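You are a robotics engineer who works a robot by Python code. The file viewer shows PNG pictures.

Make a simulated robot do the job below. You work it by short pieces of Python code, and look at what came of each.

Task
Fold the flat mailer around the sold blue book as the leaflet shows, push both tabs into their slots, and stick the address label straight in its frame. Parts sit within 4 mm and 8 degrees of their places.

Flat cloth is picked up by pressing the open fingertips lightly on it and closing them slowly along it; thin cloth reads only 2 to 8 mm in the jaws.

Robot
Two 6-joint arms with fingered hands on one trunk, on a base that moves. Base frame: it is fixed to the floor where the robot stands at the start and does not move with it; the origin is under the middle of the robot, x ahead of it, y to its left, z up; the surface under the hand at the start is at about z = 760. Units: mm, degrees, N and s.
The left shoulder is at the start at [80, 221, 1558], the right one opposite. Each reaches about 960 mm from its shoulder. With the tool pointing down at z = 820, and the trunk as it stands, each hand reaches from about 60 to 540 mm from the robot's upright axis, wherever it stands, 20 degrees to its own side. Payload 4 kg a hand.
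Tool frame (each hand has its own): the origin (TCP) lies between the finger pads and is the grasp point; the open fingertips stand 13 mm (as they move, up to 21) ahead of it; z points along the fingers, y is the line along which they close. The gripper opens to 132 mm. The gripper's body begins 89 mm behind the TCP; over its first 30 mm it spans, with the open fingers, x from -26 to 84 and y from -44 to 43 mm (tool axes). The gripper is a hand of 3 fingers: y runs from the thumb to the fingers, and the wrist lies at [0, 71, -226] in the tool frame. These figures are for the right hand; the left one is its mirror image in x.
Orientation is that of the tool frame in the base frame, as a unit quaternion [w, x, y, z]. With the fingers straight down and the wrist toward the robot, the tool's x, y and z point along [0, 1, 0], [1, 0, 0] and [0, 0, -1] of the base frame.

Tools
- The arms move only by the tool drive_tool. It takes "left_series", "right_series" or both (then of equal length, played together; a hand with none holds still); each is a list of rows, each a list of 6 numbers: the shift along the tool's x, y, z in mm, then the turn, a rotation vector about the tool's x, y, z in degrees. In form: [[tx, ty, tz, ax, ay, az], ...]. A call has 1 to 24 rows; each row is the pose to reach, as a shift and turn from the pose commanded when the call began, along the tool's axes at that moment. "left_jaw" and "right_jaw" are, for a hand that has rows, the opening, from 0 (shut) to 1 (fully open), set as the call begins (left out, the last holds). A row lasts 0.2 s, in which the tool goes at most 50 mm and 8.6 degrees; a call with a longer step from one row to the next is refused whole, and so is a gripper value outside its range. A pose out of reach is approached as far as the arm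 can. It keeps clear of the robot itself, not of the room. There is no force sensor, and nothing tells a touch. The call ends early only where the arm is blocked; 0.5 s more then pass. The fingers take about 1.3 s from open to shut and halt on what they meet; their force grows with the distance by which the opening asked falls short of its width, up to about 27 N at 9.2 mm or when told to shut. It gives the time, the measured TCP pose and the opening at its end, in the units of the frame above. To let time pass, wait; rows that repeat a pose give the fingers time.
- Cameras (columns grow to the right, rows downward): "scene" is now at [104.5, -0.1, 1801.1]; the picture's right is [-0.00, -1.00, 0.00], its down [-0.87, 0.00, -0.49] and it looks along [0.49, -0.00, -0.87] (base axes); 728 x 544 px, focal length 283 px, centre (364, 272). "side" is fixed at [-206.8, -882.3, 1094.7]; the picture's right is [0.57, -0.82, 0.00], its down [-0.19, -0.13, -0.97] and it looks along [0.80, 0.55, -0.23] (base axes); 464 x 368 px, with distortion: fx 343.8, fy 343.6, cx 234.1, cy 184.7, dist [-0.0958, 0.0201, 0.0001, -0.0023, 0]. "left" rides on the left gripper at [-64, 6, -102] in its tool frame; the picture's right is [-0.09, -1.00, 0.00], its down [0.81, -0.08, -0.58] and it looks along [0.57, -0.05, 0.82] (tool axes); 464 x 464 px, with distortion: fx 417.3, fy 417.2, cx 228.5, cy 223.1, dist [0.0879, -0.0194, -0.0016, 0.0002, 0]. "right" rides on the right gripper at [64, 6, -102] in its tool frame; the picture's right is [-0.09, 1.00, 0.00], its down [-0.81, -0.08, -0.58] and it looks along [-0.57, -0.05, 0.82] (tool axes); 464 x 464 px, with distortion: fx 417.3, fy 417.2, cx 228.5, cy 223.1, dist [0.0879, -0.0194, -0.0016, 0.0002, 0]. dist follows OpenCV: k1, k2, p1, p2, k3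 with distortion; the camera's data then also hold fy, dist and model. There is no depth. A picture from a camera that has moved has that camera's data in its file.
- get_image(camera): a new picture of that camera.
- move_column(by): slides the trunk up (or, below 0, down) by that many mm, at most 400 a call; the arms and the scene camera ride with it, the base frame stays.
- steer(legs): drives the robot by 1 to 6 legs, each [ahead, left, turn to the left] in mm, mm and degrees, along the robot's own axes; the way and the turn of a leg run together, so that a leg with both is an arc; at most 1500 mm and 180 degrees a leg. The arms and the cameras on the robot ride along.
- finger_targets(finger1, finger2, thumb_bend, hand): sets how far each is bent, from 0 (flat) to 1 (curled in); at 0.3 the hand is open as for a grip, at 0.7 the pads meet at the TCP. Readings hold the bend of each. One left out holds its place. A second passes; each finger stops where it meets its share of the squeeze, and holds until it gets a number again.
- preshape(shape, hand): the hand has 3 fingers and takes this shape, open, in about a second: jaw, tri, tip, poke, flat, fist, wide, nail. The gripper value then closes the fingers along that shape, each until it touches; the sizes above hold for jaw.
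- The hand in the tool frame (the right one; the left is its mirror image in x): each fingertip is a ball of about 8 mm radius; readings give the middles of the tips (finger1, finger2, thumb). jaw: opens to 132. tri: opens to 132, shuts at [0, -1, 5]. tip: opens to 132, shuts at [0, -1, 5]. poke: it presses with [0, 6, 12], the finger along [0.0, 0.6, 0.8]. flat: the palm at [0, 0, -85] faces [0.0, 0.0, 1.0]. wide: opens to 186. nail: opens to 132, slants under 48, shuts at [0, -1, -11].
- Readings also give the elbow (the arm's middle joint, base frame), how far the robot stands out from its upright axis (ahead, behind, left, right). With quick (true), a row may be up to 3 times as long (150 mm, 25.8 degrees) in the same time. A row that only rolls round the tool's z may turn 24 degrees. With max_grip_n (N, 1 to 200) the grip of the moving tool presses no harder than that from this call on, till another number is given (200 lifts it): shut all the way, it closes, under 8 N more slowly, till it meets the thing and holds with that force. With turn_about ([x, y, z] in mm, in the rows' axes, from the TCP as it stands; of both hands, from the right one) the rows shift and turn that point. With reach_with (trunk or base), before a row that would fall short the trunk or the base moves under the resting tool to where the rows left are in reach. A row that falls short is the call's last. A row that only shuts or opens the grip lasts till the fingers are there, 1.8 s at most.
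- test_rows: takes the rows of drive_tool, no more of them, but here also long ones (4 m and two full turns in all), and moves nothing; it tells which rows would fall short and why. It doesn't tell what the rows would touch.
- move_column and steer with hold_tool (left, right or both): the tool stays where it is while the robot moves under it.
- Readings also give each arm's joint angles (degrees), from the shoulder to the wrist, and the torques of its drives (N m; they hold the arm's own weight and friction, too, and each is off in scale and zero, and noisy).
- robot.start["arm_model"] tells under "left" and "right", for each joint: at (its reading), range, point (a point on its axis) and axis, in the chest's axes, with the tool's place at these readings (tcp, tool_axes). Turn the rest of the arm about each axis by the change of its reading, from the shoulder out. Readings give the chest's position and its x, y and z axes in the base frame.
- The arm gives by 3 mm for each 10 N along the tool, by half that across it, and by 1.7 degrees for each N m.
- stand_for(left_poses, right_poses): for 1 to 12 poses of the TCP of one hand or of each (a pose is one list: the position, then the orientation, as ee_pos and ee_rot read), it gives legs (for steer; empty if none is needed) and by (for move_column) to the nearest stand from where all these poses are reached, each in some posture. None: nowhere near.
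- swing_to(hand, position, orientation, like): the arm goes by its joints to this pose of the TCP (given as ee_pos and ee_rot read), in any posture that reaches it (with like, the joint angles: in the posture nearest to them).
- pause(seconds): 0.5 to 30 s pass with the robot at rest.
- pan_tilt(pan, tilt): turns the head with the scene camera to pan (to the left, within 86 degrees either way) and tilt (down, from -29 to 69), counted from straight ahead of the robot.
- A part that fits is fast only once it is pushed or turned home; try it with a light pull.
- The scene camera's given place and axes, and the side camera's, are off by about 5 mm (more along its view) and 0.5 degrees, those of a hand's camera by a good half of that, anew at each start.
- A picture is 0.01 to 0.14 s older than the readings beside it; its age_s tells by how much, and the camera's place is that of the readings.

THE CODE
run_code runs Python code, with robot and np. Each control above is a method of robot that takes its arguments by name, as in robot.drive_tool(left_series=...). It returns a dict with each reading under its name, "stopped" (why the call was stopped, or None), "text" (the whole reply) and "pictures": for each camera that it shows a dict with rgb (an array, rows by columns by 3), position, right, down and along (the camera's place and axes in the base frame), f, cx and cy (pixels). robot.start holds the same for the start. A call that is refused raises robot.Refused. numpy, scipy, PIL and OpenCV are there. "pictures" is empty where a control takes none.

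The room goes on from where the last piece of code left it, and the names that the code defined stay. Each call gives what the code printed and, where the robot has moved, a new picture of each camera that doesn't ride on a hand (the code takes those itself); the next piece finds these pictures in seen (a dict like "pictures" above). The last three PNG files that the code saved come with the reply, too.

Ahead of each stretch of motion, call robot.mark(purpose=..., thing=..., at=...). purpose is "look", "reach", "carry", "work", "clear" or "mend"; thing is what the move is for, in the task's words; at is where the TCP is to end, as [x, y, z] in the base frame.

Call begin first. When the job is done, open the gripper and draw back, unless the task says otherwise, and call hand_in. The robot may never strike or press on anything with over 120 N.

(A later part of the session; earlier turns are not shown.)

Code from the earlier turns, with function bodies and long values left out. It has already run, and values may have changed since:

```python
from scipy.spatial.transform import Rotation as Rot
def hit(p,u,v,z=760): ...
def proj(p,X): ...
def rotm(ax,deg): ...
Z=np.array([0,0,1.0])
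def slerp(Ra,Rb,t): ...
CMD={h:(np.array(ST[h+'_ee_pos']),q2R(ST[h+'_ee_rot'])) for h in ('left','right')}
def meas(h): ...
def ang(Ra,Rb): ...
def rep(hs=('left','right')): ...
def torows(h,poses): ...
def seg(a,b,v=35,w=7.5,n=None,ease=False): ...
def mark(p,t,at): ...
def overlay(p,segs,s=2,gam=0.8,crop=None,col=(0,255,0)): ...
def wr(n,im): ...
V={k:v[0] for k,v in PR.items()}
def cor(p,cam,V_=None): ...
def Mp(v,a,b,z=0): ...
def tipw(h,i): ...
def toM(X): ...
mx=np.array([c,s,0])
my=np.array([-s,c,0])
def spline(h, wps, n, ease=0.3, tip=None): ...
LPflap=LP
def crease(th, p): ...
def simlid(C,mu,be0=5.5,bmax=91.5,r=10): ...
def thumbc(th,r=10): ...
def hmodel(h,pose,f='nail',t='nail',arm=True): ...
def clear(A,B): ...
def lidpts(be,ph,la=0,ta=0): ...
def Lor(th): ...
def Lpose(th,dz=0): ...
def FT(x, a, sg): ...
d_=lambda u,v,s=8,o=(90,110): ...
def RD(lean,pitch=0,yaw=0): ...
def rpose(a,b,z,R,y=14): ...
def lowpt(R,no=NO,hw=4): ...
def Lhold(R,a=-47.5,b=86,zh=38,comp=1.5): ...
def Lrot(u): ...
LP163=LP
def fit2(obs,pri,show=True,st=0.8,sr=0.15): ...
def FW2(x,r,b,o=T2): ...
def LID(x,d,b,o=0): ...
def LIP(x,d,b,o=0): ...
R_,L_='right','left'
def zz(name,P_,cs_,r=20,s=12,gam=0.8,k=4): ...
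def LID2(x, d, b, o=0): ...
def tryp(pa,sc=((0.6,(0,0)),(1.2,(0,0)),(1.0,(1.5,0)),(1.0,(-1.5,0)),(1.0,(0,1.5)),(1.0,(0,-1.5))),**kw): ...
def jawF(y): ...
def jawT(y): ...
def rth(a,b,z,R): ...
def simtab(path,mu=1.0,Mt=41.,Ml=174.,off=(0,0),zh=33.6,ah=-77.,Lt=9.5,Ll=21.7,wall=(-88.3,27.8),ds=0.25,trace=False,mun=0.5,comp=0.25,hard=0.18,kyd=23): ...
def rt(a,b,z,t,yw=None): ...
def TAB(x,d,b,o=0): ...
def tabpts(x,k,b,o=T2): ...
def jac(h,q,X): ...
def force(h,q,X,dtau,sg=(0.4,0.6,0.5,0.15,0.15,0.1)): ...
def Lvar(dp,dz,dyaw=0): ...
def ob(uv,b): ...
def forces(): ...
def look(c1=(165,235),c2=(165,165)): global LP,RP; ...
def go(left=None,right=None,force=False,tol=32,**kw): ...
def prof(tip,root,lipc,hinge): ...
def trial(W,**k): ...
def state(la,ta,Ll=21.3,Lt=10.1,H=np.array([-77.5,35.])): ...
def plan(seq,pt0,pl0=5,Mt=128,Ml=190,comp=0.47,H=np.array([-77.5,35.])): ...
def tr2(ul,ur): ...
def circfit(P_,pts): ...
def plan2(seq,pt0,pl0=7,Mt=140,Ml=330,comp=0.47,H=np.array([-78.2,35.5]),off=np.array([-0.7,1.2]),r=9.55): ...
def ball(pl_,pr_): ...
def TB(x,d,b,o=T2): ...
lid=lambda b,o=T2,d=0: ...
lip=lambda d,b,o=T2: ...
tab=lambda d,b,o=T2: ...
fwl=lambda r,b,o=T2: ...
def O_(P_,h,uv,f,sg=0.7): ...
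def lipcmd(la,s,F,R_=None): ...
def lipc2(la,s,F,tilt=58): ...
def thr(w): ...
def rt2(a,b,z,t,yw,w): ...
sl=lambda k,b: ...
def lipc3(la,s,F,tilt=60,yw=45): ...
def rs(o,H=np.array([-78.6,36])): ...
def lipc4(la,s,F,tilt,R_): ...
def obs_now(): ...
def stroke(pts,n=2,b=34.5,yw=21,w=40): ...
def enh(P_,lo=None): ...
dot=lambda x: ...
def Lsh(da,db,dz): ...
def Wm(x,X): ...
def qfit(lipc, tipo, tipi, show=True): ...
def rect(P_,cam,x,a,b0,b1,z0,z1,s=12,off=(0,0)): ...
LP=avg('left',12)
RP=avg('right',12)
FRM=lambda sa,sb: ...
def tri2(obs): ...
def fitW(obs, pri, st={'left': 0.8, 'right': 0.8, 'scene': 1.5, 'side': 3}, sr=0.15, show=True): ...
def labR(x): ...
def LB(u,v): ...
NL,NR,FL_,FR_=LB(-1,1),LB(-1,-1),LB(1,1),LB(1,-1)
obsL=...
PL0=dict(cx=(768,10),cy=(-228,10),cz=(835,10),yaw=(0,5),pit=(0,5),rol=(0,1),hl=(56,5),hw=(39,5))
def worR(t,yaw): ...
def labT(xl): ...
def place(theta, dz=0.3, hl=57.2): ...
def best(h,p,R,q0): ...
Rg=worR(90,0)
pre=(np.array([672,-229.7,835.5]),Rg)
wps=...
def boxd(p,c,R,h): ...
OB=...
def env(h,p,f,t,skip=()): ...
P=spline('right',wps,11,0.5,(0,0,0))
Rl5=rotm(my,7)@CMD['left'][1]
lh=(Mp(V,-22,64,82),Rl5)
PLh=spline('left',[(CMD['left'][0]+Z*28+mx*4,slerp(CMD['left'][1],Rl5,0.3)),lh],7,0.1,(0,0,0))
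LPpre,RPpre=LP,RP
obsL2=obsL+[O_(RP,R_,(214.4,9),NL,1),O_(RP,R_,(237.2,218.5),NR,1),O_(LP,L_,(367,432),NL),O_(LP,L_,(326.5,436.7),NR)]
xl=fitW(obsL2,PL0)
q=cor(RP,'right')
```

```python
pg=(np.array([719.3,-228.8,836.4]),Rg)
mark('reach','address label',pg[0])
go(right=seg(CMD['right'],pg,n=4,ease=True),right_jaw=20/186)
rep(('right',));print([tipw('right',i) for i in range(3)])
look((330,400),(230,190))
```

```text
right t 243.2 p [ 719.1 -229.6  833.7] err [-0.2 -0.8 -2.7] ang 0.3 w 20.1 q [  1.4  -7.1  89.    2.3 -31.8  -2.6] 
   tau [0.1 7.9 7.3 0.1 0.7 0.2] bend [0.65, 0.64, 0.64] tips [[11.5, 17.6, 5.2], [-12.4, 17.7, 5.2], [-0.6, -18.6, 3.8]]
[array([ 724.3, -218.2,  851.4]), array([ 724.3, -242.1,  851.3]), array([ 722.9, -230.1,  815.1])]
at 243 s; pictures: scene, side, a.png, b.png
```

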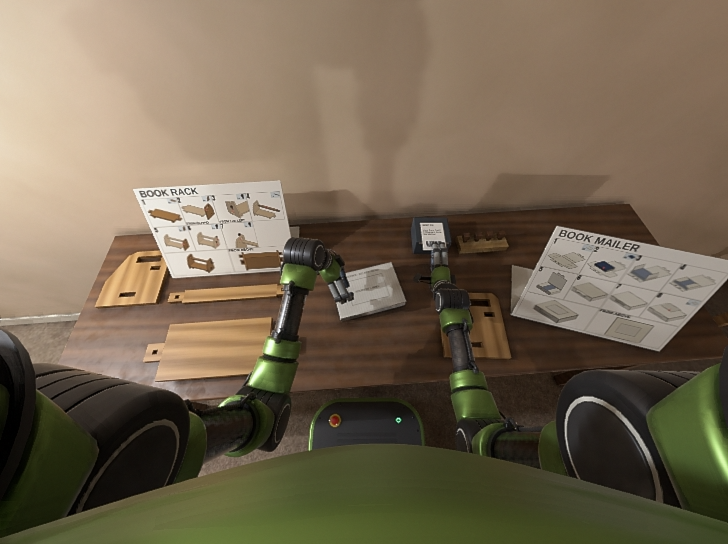

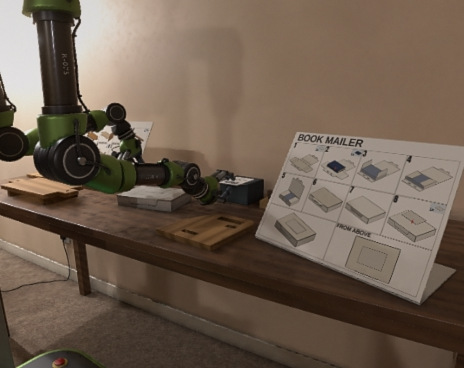

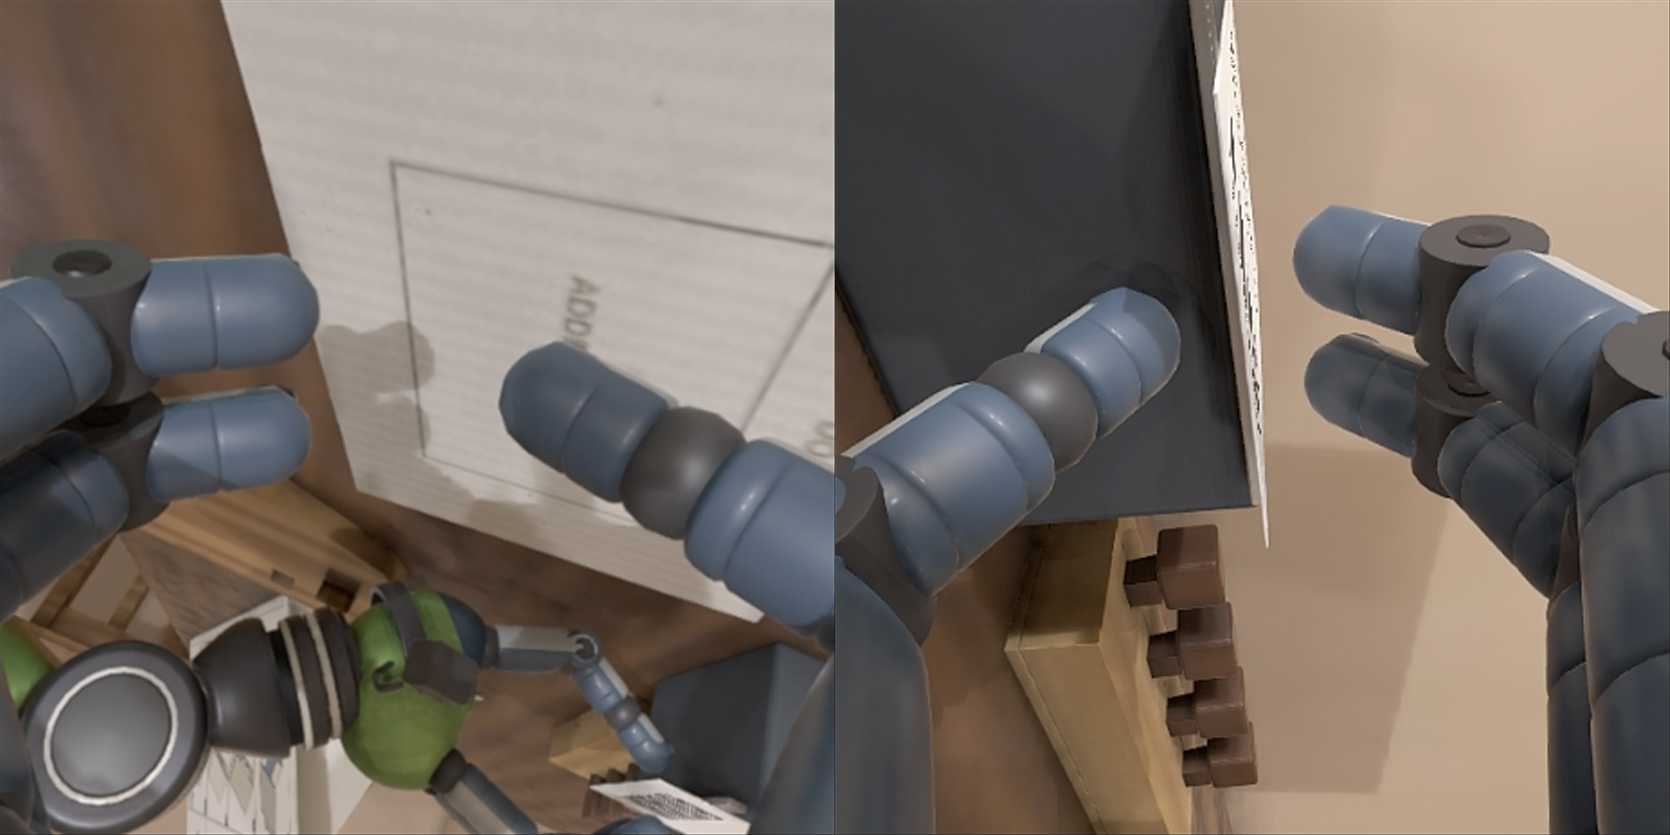

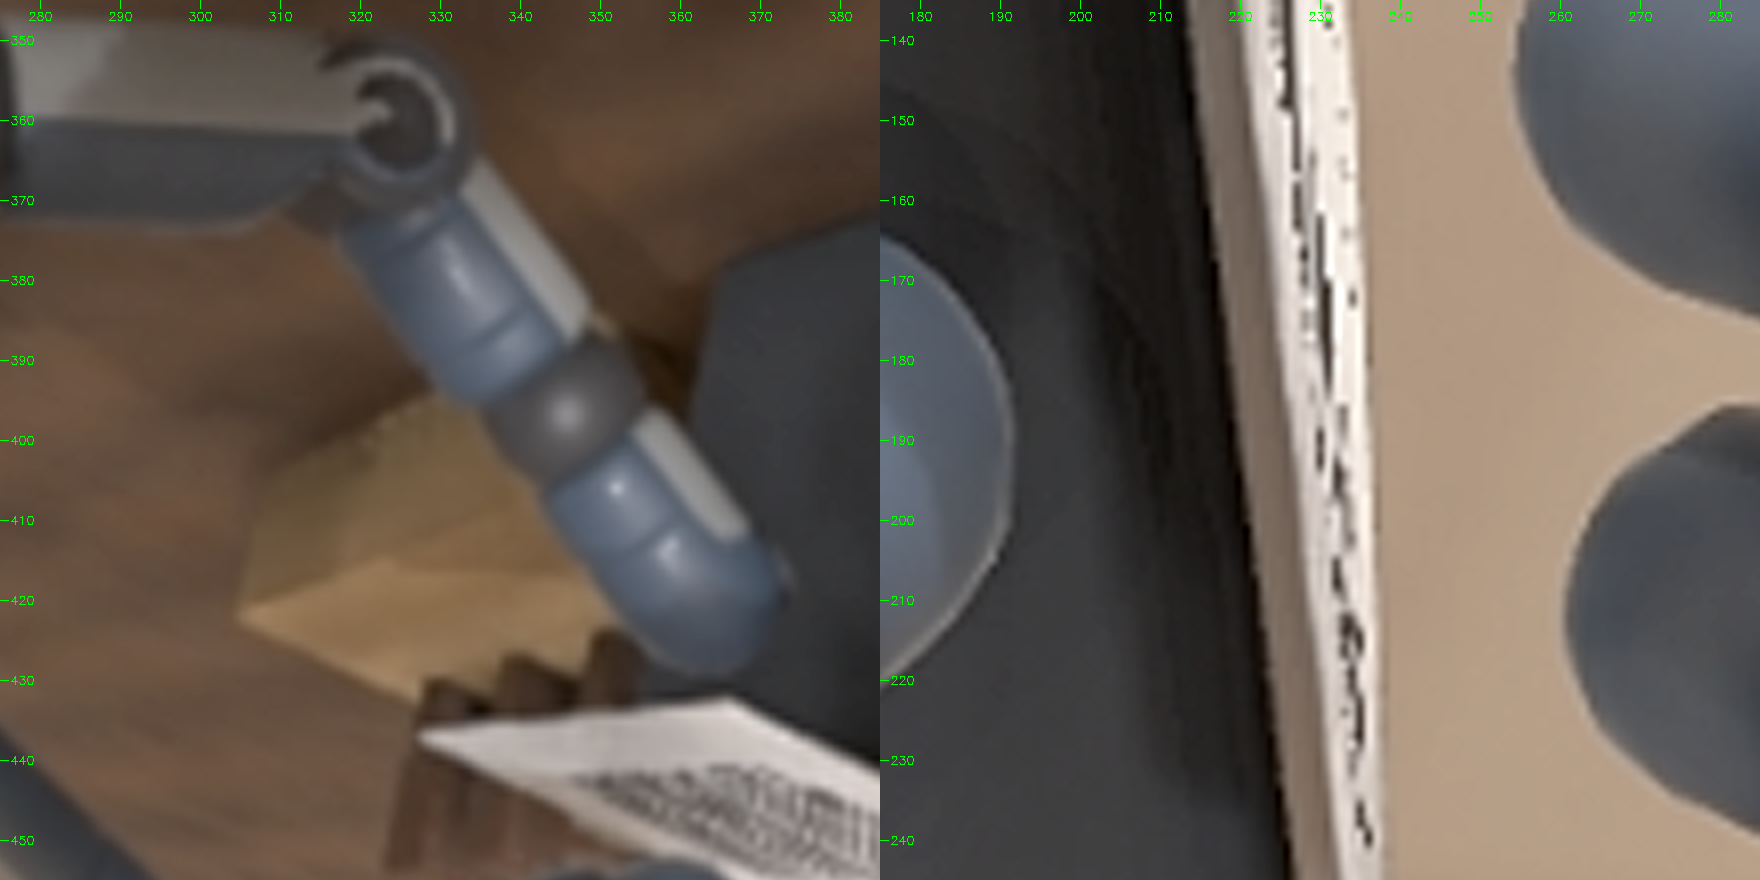

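```python
RPopen=RP
pg2=(CMD['right'][0]+Z*1.6,Rg)
mark('reach','address label',pg2[0])
go(right=[pg2,pg2,pg2],right_jaw=0,max_grip_n=10)
rep(('right',));print([tipw('right',i) for i in range(3)])
look((330,400),(230,190))
```

```text
right t 244.4 p [ 720.  -228.5  835.9] err [ 0.7  0.3 -2.1] ang 0.4 w 0.2 q [  1.4  -7.1  89.3   2.1 -32.2  -2.4] 
   tau [-0.3  7.7  8.3  0.   0.8  0.2] bend [0.7, 0.7, 0.7] tips [[11.9, 7.8, 5.7], [-12.4, 6.3, 5.9], [0.5, -8.1, 4.2]]
[array([ 725.7, -216.7,  843.8]), array([ 725.9, -240.9,  842.1]), array([ 724.2, -228. ,  827.8])]
at 244 s; pictures: scene, side, a.png, b.png
```

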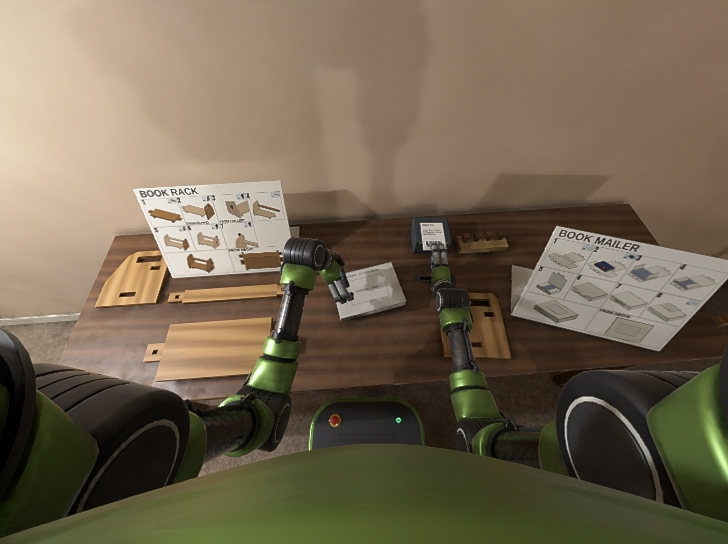

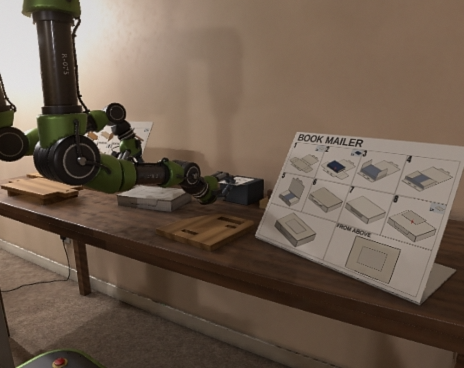

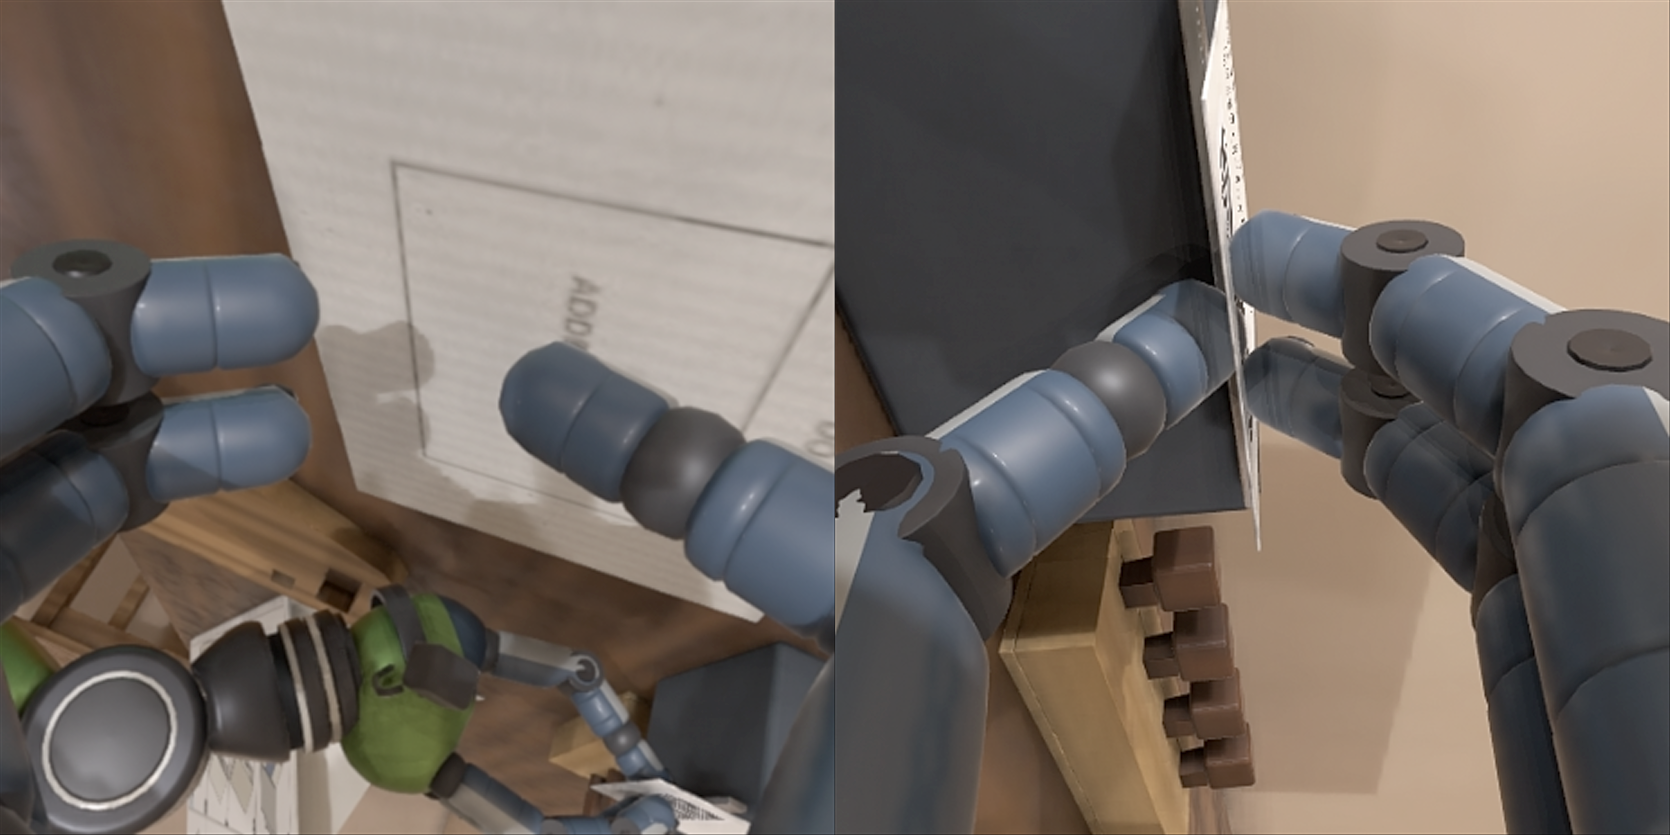

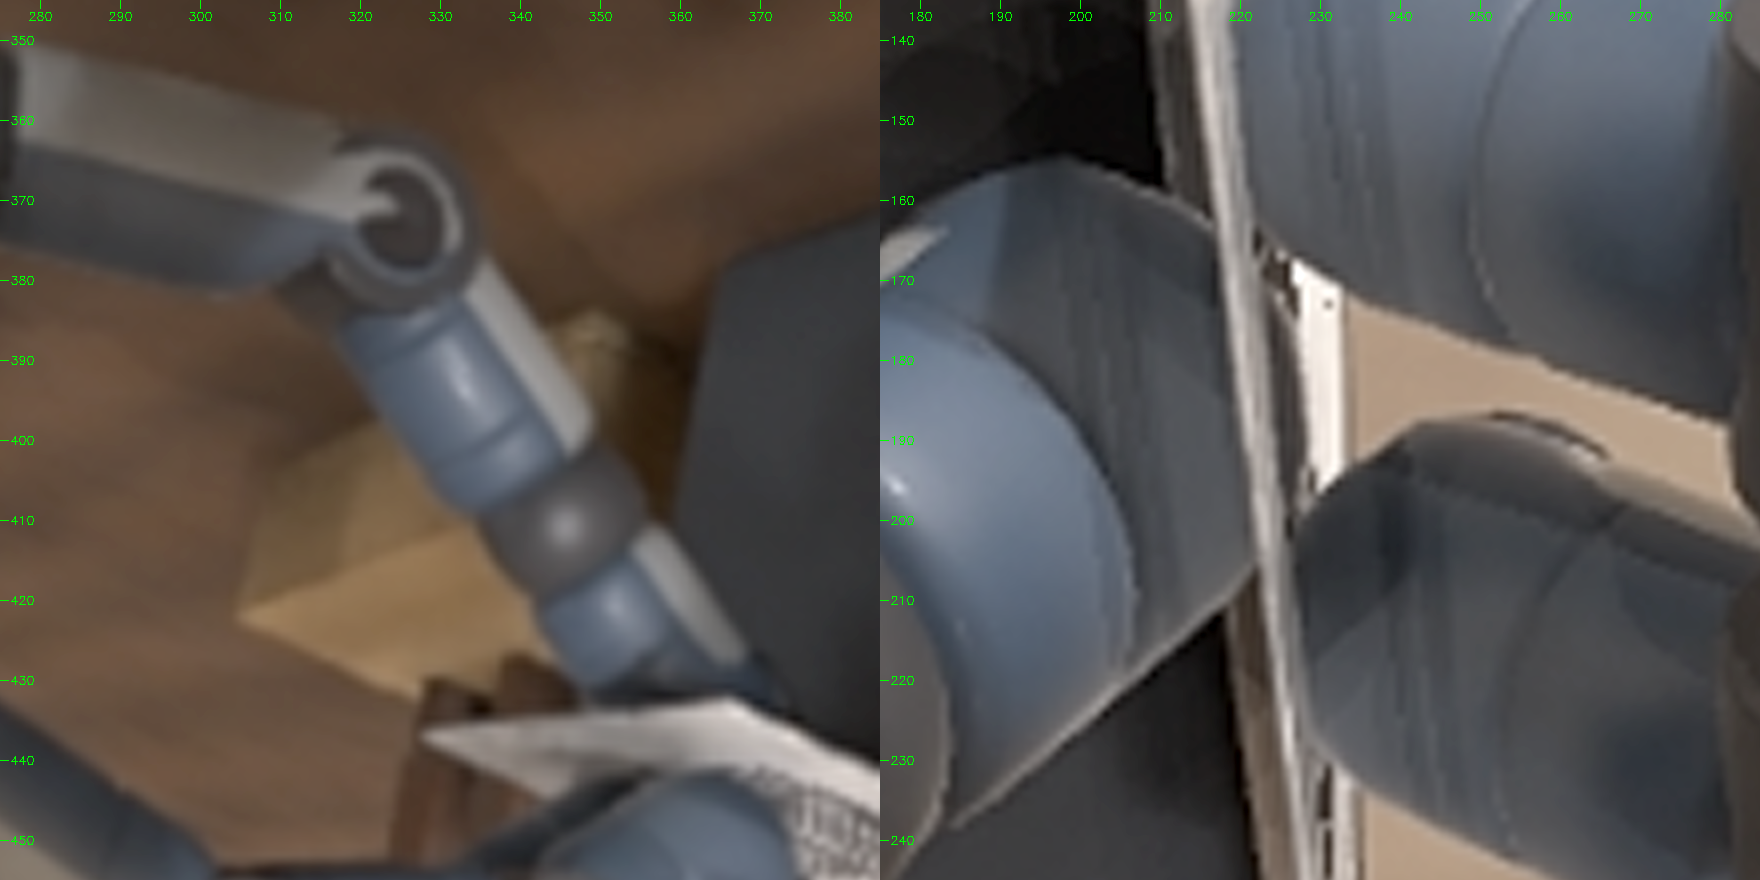

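```python
RPgrip=RP;grip0=meas('right')
p1=(CMD['right'][0]+np.array([-12,0,1.5]),Rg);p2=(CMD['right'][0]+np.array([-38,0,14]),Rg)
mark('carry','address label',p2[0])
go(right=seg(CMD['right'],p1,n=2)+seg(p1,p2,n=3))
rep(('right',));print([tipw('right',i) for i in range(3)])
look((330,420),(230,190))
```

```text
right t 246.0 p [ 683.1 -229.7  849.8] err [ 1.8 -0.9 -2.2] ang 0.4 w 0.2 q [  1.7 -13.1  97.2   2.4 -34.1  -2.8] 
   tau [0.6 5.  8.2 0.1 0.8 0.1] bend [0.71, 0.71, 0.72] tips [[12.0, 5.9, 3.5], [-12.8, 6.3, 5.0], [0.6, -6.6, 2.7]]
[array([ 686.7, -217.7,  855.8]), array([ 688.1, -242.6,  856. ]), array([ 685.8, -229.1,  843.2])]
at 246 s; pictures: scene, side, a.png, b.png
```

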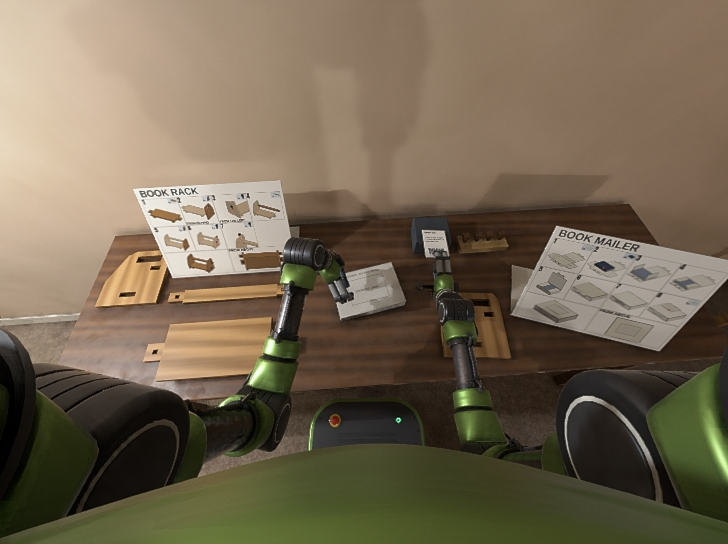

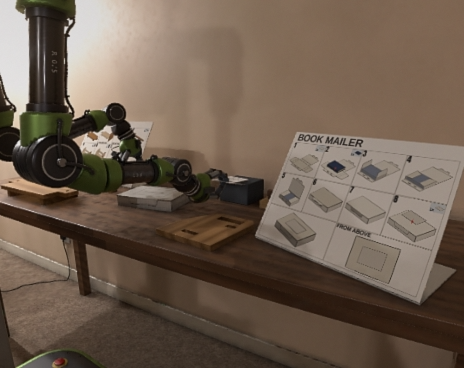

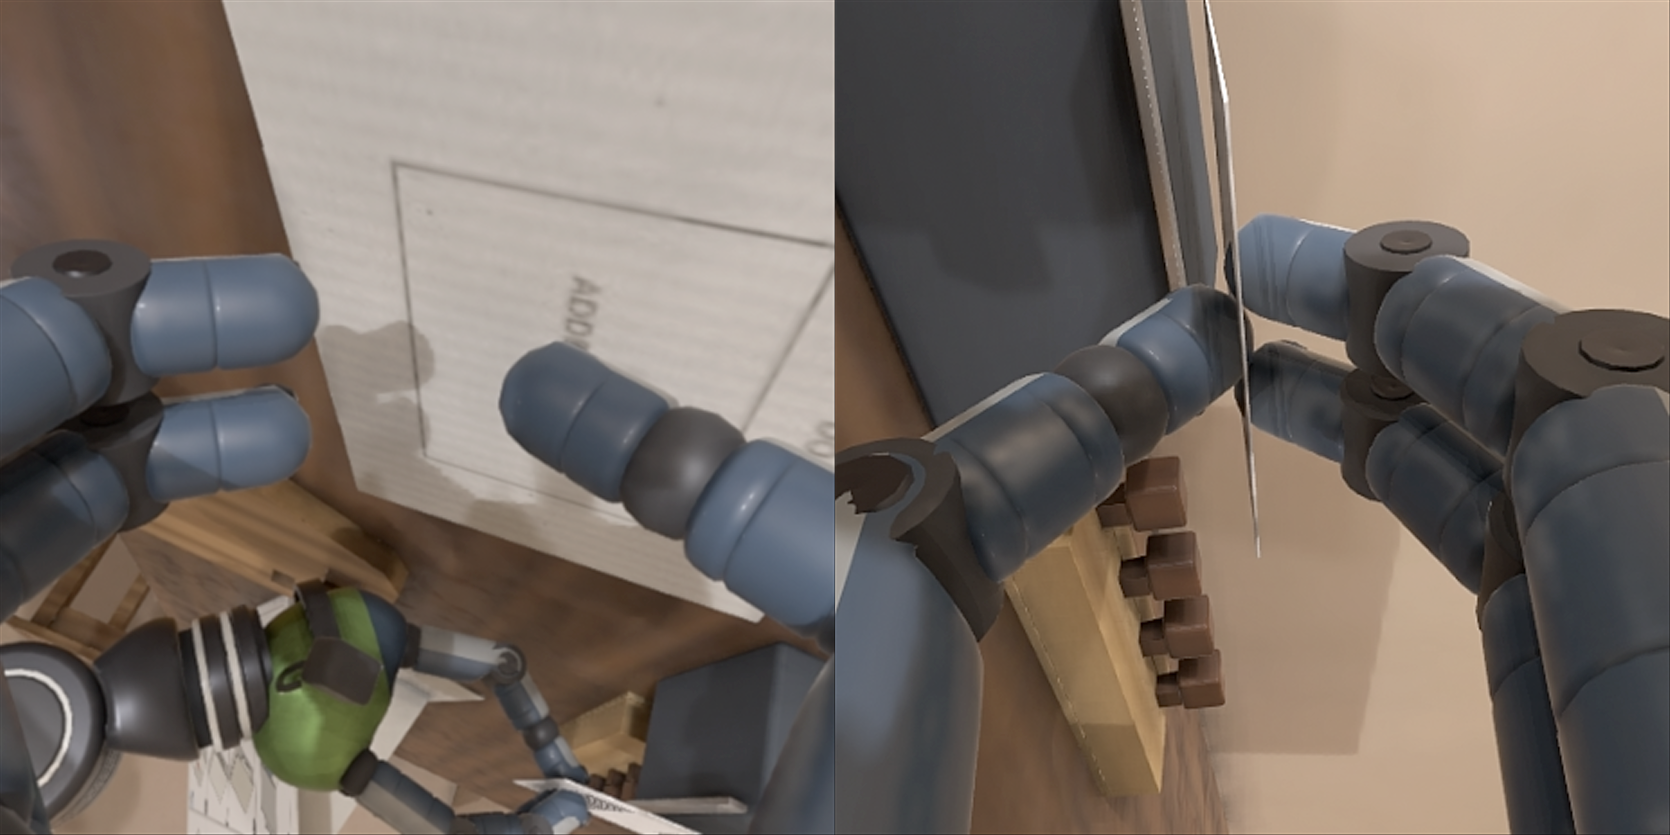

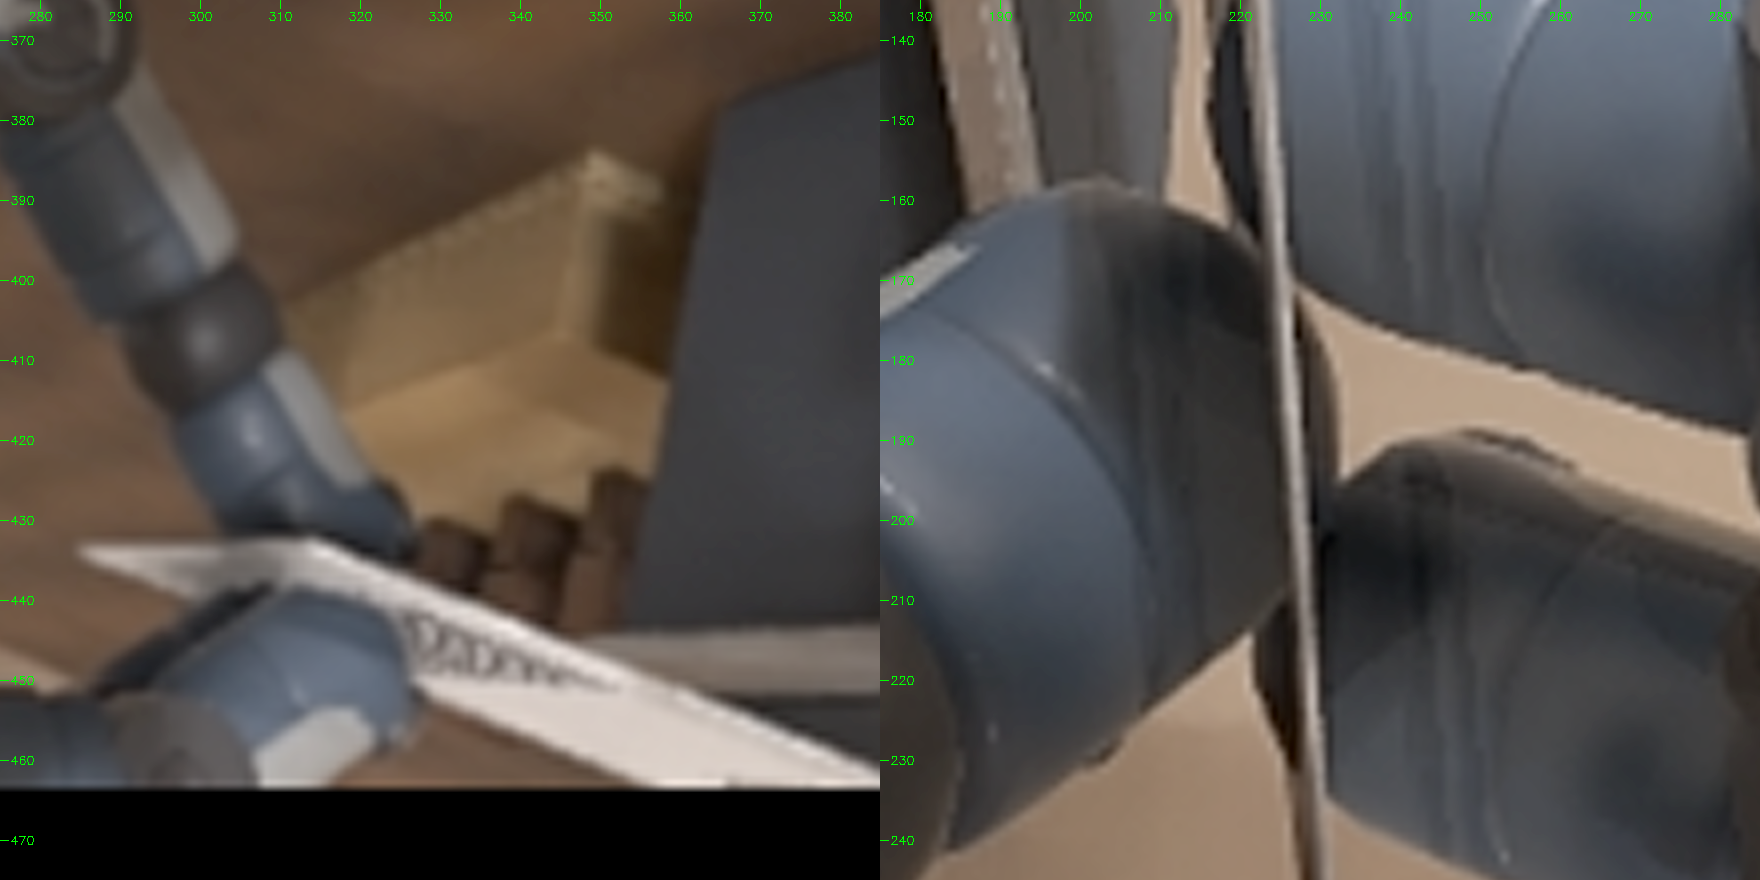

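```python
HL,HW=57.2,39.0
# label frame in the tool: columns = long axis, width axis (left), normal
Rlt=np.stack([[0,0,1.],[1.,0,0],[0,1.,0]],1)@Rot.from_euler('Y',3.4,degrees=True).as_matrix()
plt_=np.array([-0.1,0.5,-8.2])+Rlt[:,0]*HL
def labW(pose): return pose[0]+pose[1]@plt_,pose[1]@Rlt
def labpts(pose):
    c,R=labW(pose);return [('lab',c+R@np.array([u*HL,v*HW,0]),0.3) for u in np.linspace(-1,1,7) for v in np.linspace(-1,1,5)]
def toolfor(c,R): Rt=R@Rlt.T;return (c-Rt@plt_,Rt)
q=cor(RP,'right');c,R=labW(meas('right'));print([proj(q,(c+R@np.array([u*HL,v*HW,0]))[None])[0] for u,v in ((-1,1),(-1,-1),(1,1),(1,-1))])
hov=toolfor(*place(25,15))
print(toM(hov[0]),hov[1][:,2])
LM=hmodel('left',meas('left'),jawF(22),jawT(23))
R0=CMD['right'][1]
wps=[(np.array([655,-215,868.]),slerp(R0,hov[1],0.2)),(np.array([625,-150,876.]),slerp(R0,hov[1],0.62)),(hov[0]-my*28+Z*8,slerp(R0,hov[1],0.93)),hov]
P=spline('right',wps,17,0.25,(0,0,0))
for p in P:
    L=labpts(p);print(p[0].round(),env('right',p,jawF(8),jawT(9)),min((round(boxd(s[1],*o),1),k) for s in L for k,o in OB.items()),clear(L,LM),clear(hmodel('right',p,jawF(8),jawT(9)),LM)[0])
print(robot.test_rows(right_series=torows('right',P))['text'][:300], max(ang(a[1],b[1]) for a,b in zip(P,P[1:])))
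```

```text
[array([210.3,  61.9]), array([237.6, 312.9]), array([203.2,  -9.5]), array([221.1, 156.6])]
[ -3.  -39.   96.9] [-0.2  0.9 -0.4]
[ 674. -227.  857.] (np.float64(32.0), 'panel', 't.0') (np.float64(14.4), 'printer') (249, 'lab', 't.2') 174
[ 667. -223.  861.] (np.float64(34.6), 'panel', 't.0') (np.float64(17.5), 'printer') (244, 'lab', 't.2') 181
[ 660. -219.  866.] (np.float64(38.2), 'panel', 't.0') (np.float64(19.5), 'printer') (237, 'lab', 'f+12.2') 190
[ 654. -214.  868.] (np.float64(39.2), 'panel', 't.0') (np.float64(20.8), 'bar') (230, 'lab', 'f+12.2') 199
[ 649. -207.  870.] (np.float64(40.9), 'panel', 't.0') (np.float64(21.3), 'bar') (217, 'lab', 't.1') 208
[ 644. -199.  872.] (np.float64(43.3), 'panel', 't.0') (np.float64(22.6), 'printer') (197, 'lab', 't.1') 216
[ 639. -189.  874.] (np.float64(46.5), 'panel', 't.0') (np.float64(30.4), 'printer') (175, 'lab', 't.1') 220
[ 635. -179.  875.] (np.float64(50.4), 'panel', 't.0') (np.float64(46.1), 'printer') (153, 'lab', 't.1') 209
[ 631. -167.  876.] (np.float64(55.2), 'panel', 't.0') (np.float64(44.4), 'mailer') (131, 'lab', 't.1') 196
[ 626. -154.  876.] (np.float64(60.9), 'panel', 't.0') (np.float64(42.0), 'mailer') (110, 'lab', 't.1') 183
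[ 622. -141.  876.] (np.float64(65.6), 'mailer', 't.2') (np.float64(39.4), 'mailer') (91, 'lab', 't.2') 170
[ 619. -127.  875.] (np.float64(58.5), 'mailer', 't.1') (np.float64(36.2), 'mailer') (72, 'lab', 't.2') 156
[ 615. -111.  873.] (np.float64(50.7), 'mailer', 't.1') (np.float64(32.9), 'mailer') (55, 'lab', 't.2') 141
[612. -95. 872.] (np.float64(44.1), 'mailer', 't.1') (np.float64(29.3), 'mailer') (40, 'lab', 't.2') 126
[608. -79. 869.] (np.float64(37.5), 'mailer', 't.0') (np.float64(25.8), 'mailer') (28, 'lab', 't.2') 110
[604. -61. 866.] (np.float64(29.8), 'mailer', 't.0') (np.float64(21.6), 'mailer') (17, 'lab', 't.2') 94
[599. -43. 860.] (np.float64(23.9), 'mailer', 't.0') (np.float64(14.9), 'mailer') (11, 'lab', 't.2') 75
every row is in reach
right fingertips at the last pose, as now bent (base frame): [[586.0, -40.0, 863.0], [609.0, -33.0, 863.0], [599.0, -43.0, 852.0]] 7.068366594115757
at 246 s; pictures: scene, side
```

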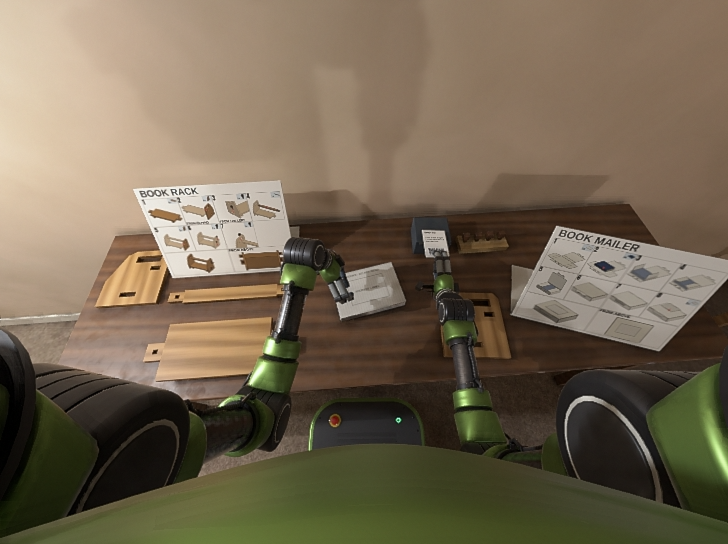

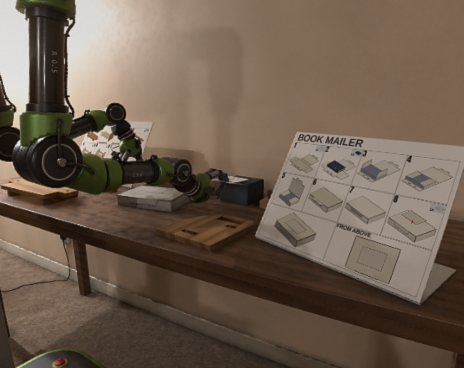

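```python
hov=toolfor(*place(25,20))
wps[2]=(hov[0]-my*28+Z*6,wps[2][1]);wps[3]=hov
P=spline('right',wps,17,0.25,(0,0,0))
mark('carry','address label',hov[0])
go(right=P)
rep(('right',))
look((250,130),(230,190))
```

```text
right t 249.9 p [598.2 -43.4 864.3] err [-0.5 -0.7 -0.6] ang 0.5 w 0.2 q [   0.1   15.1   80.7   28.3 -102.4 -100.9] 
   tau [-0.4 14.2  7.   0.5 -0.3  0.1] bend [0.71, 0.71, 0.72] tips [[11.9, 7.2, 3.7], [-12.8, 6.3, 5.0], [0.6, -6.6, 2.7]]
at 250 s; pictures: scene, side, a.png, b.png
```

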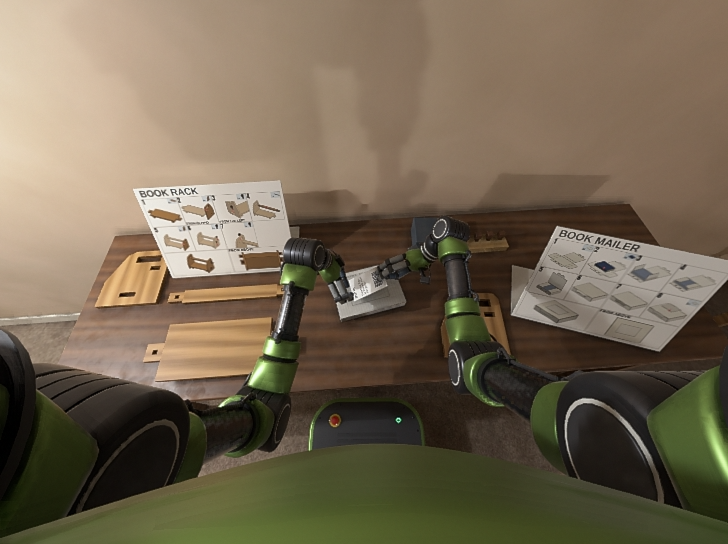

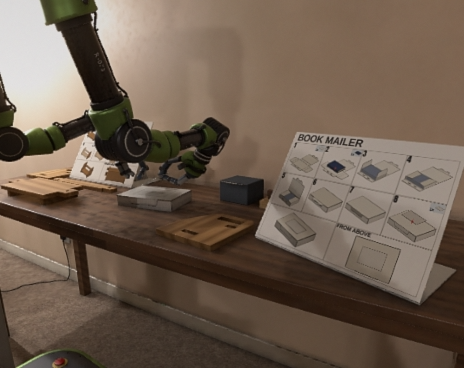

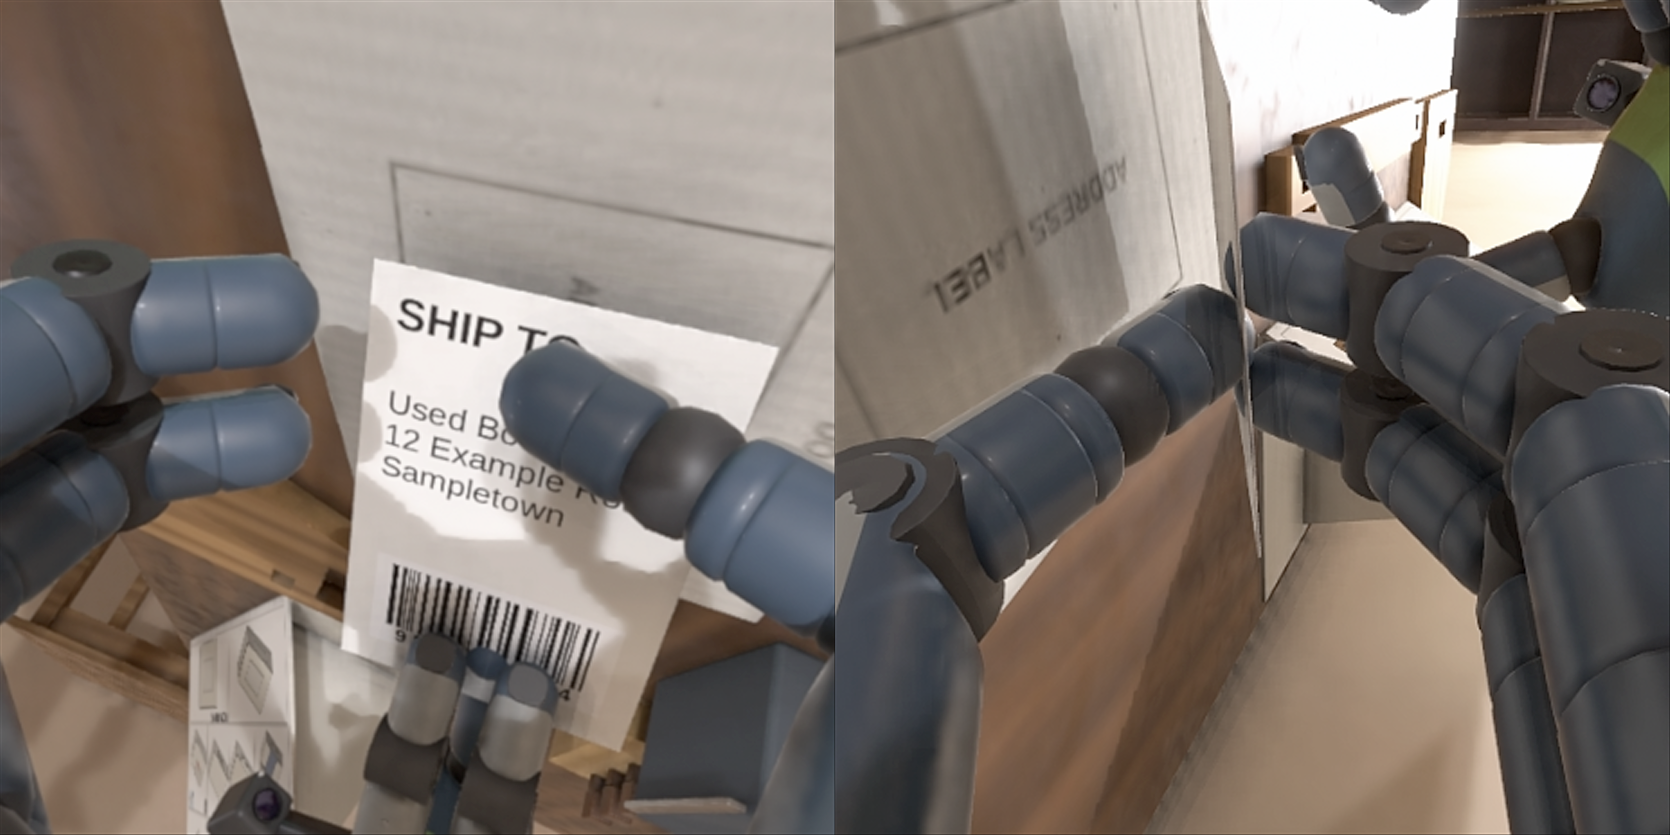

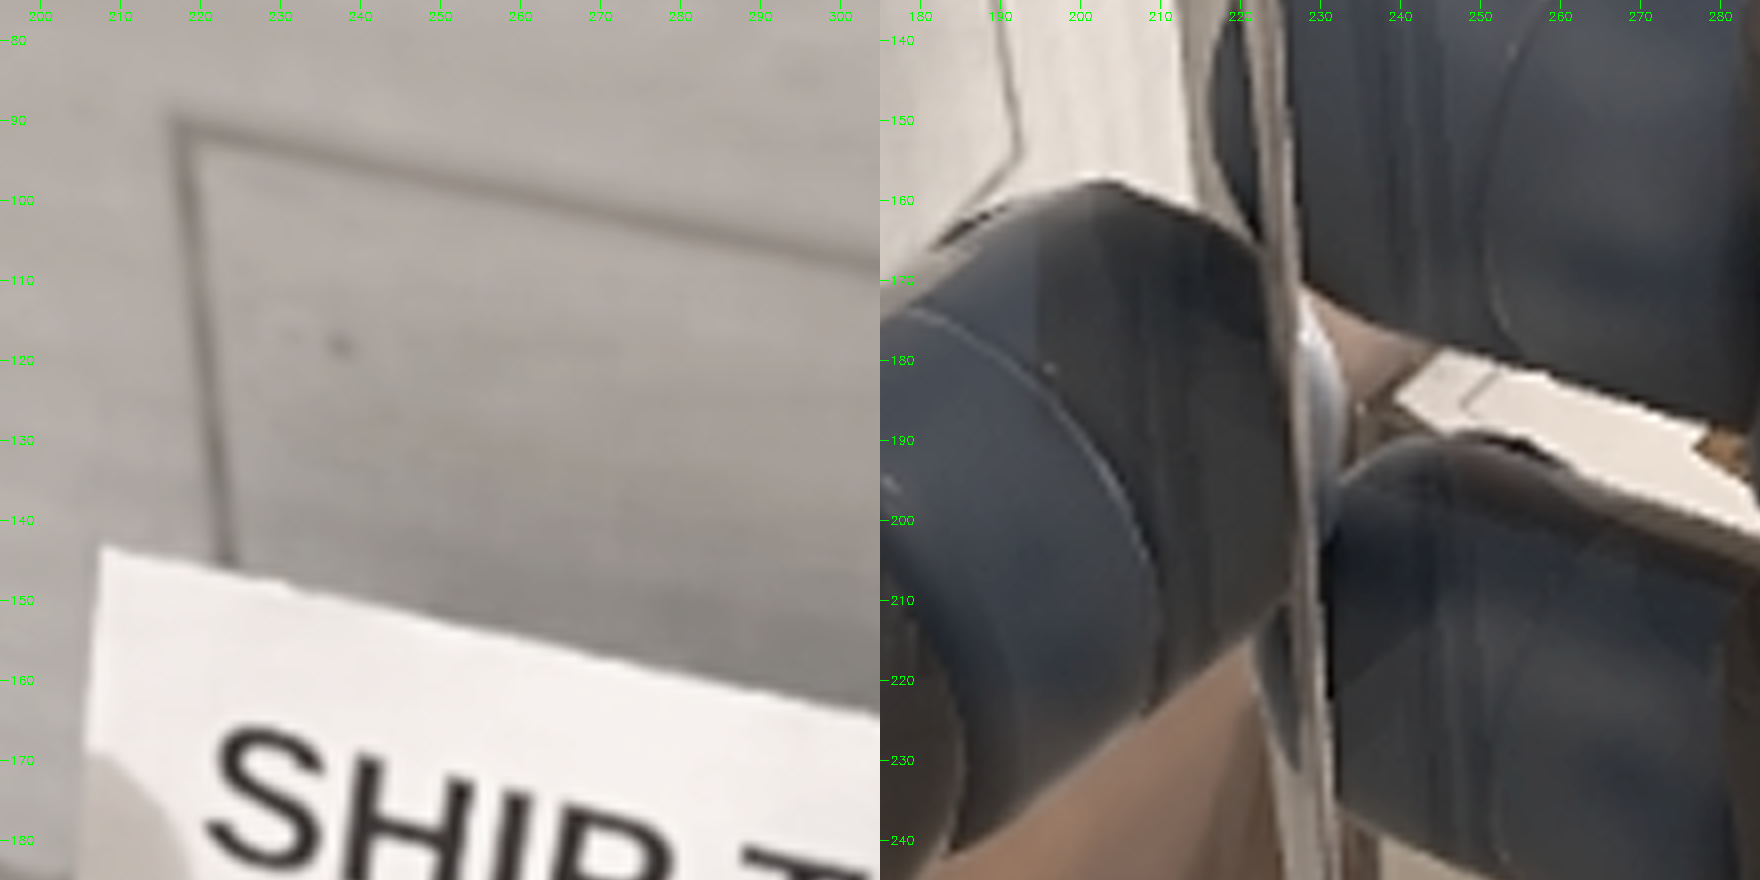

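```python
LPhov,RPhov=LP,RP
zz('a.png',LP,[(208,143),(432,193),(190,360),(345,416),(218,91),(452,135),(452,160),(420,345)],r=14,s=16,gam=1.0)
zz('b.png',RP,[(218,56),(235,308),(192,154),(206,10),(8,27),(90,4),(168,10),(217,150)],r=14,s=16,gam=1.0)
zz('c.png',LPpre,[(218,91),(235,253),(198,272),(420,345),(452,135),(452,160),(418,232),(147,83)],r=14,s=16,gam=1.0)
```

```text
at 250 s; pictures: a.png, b.png, c.png
```

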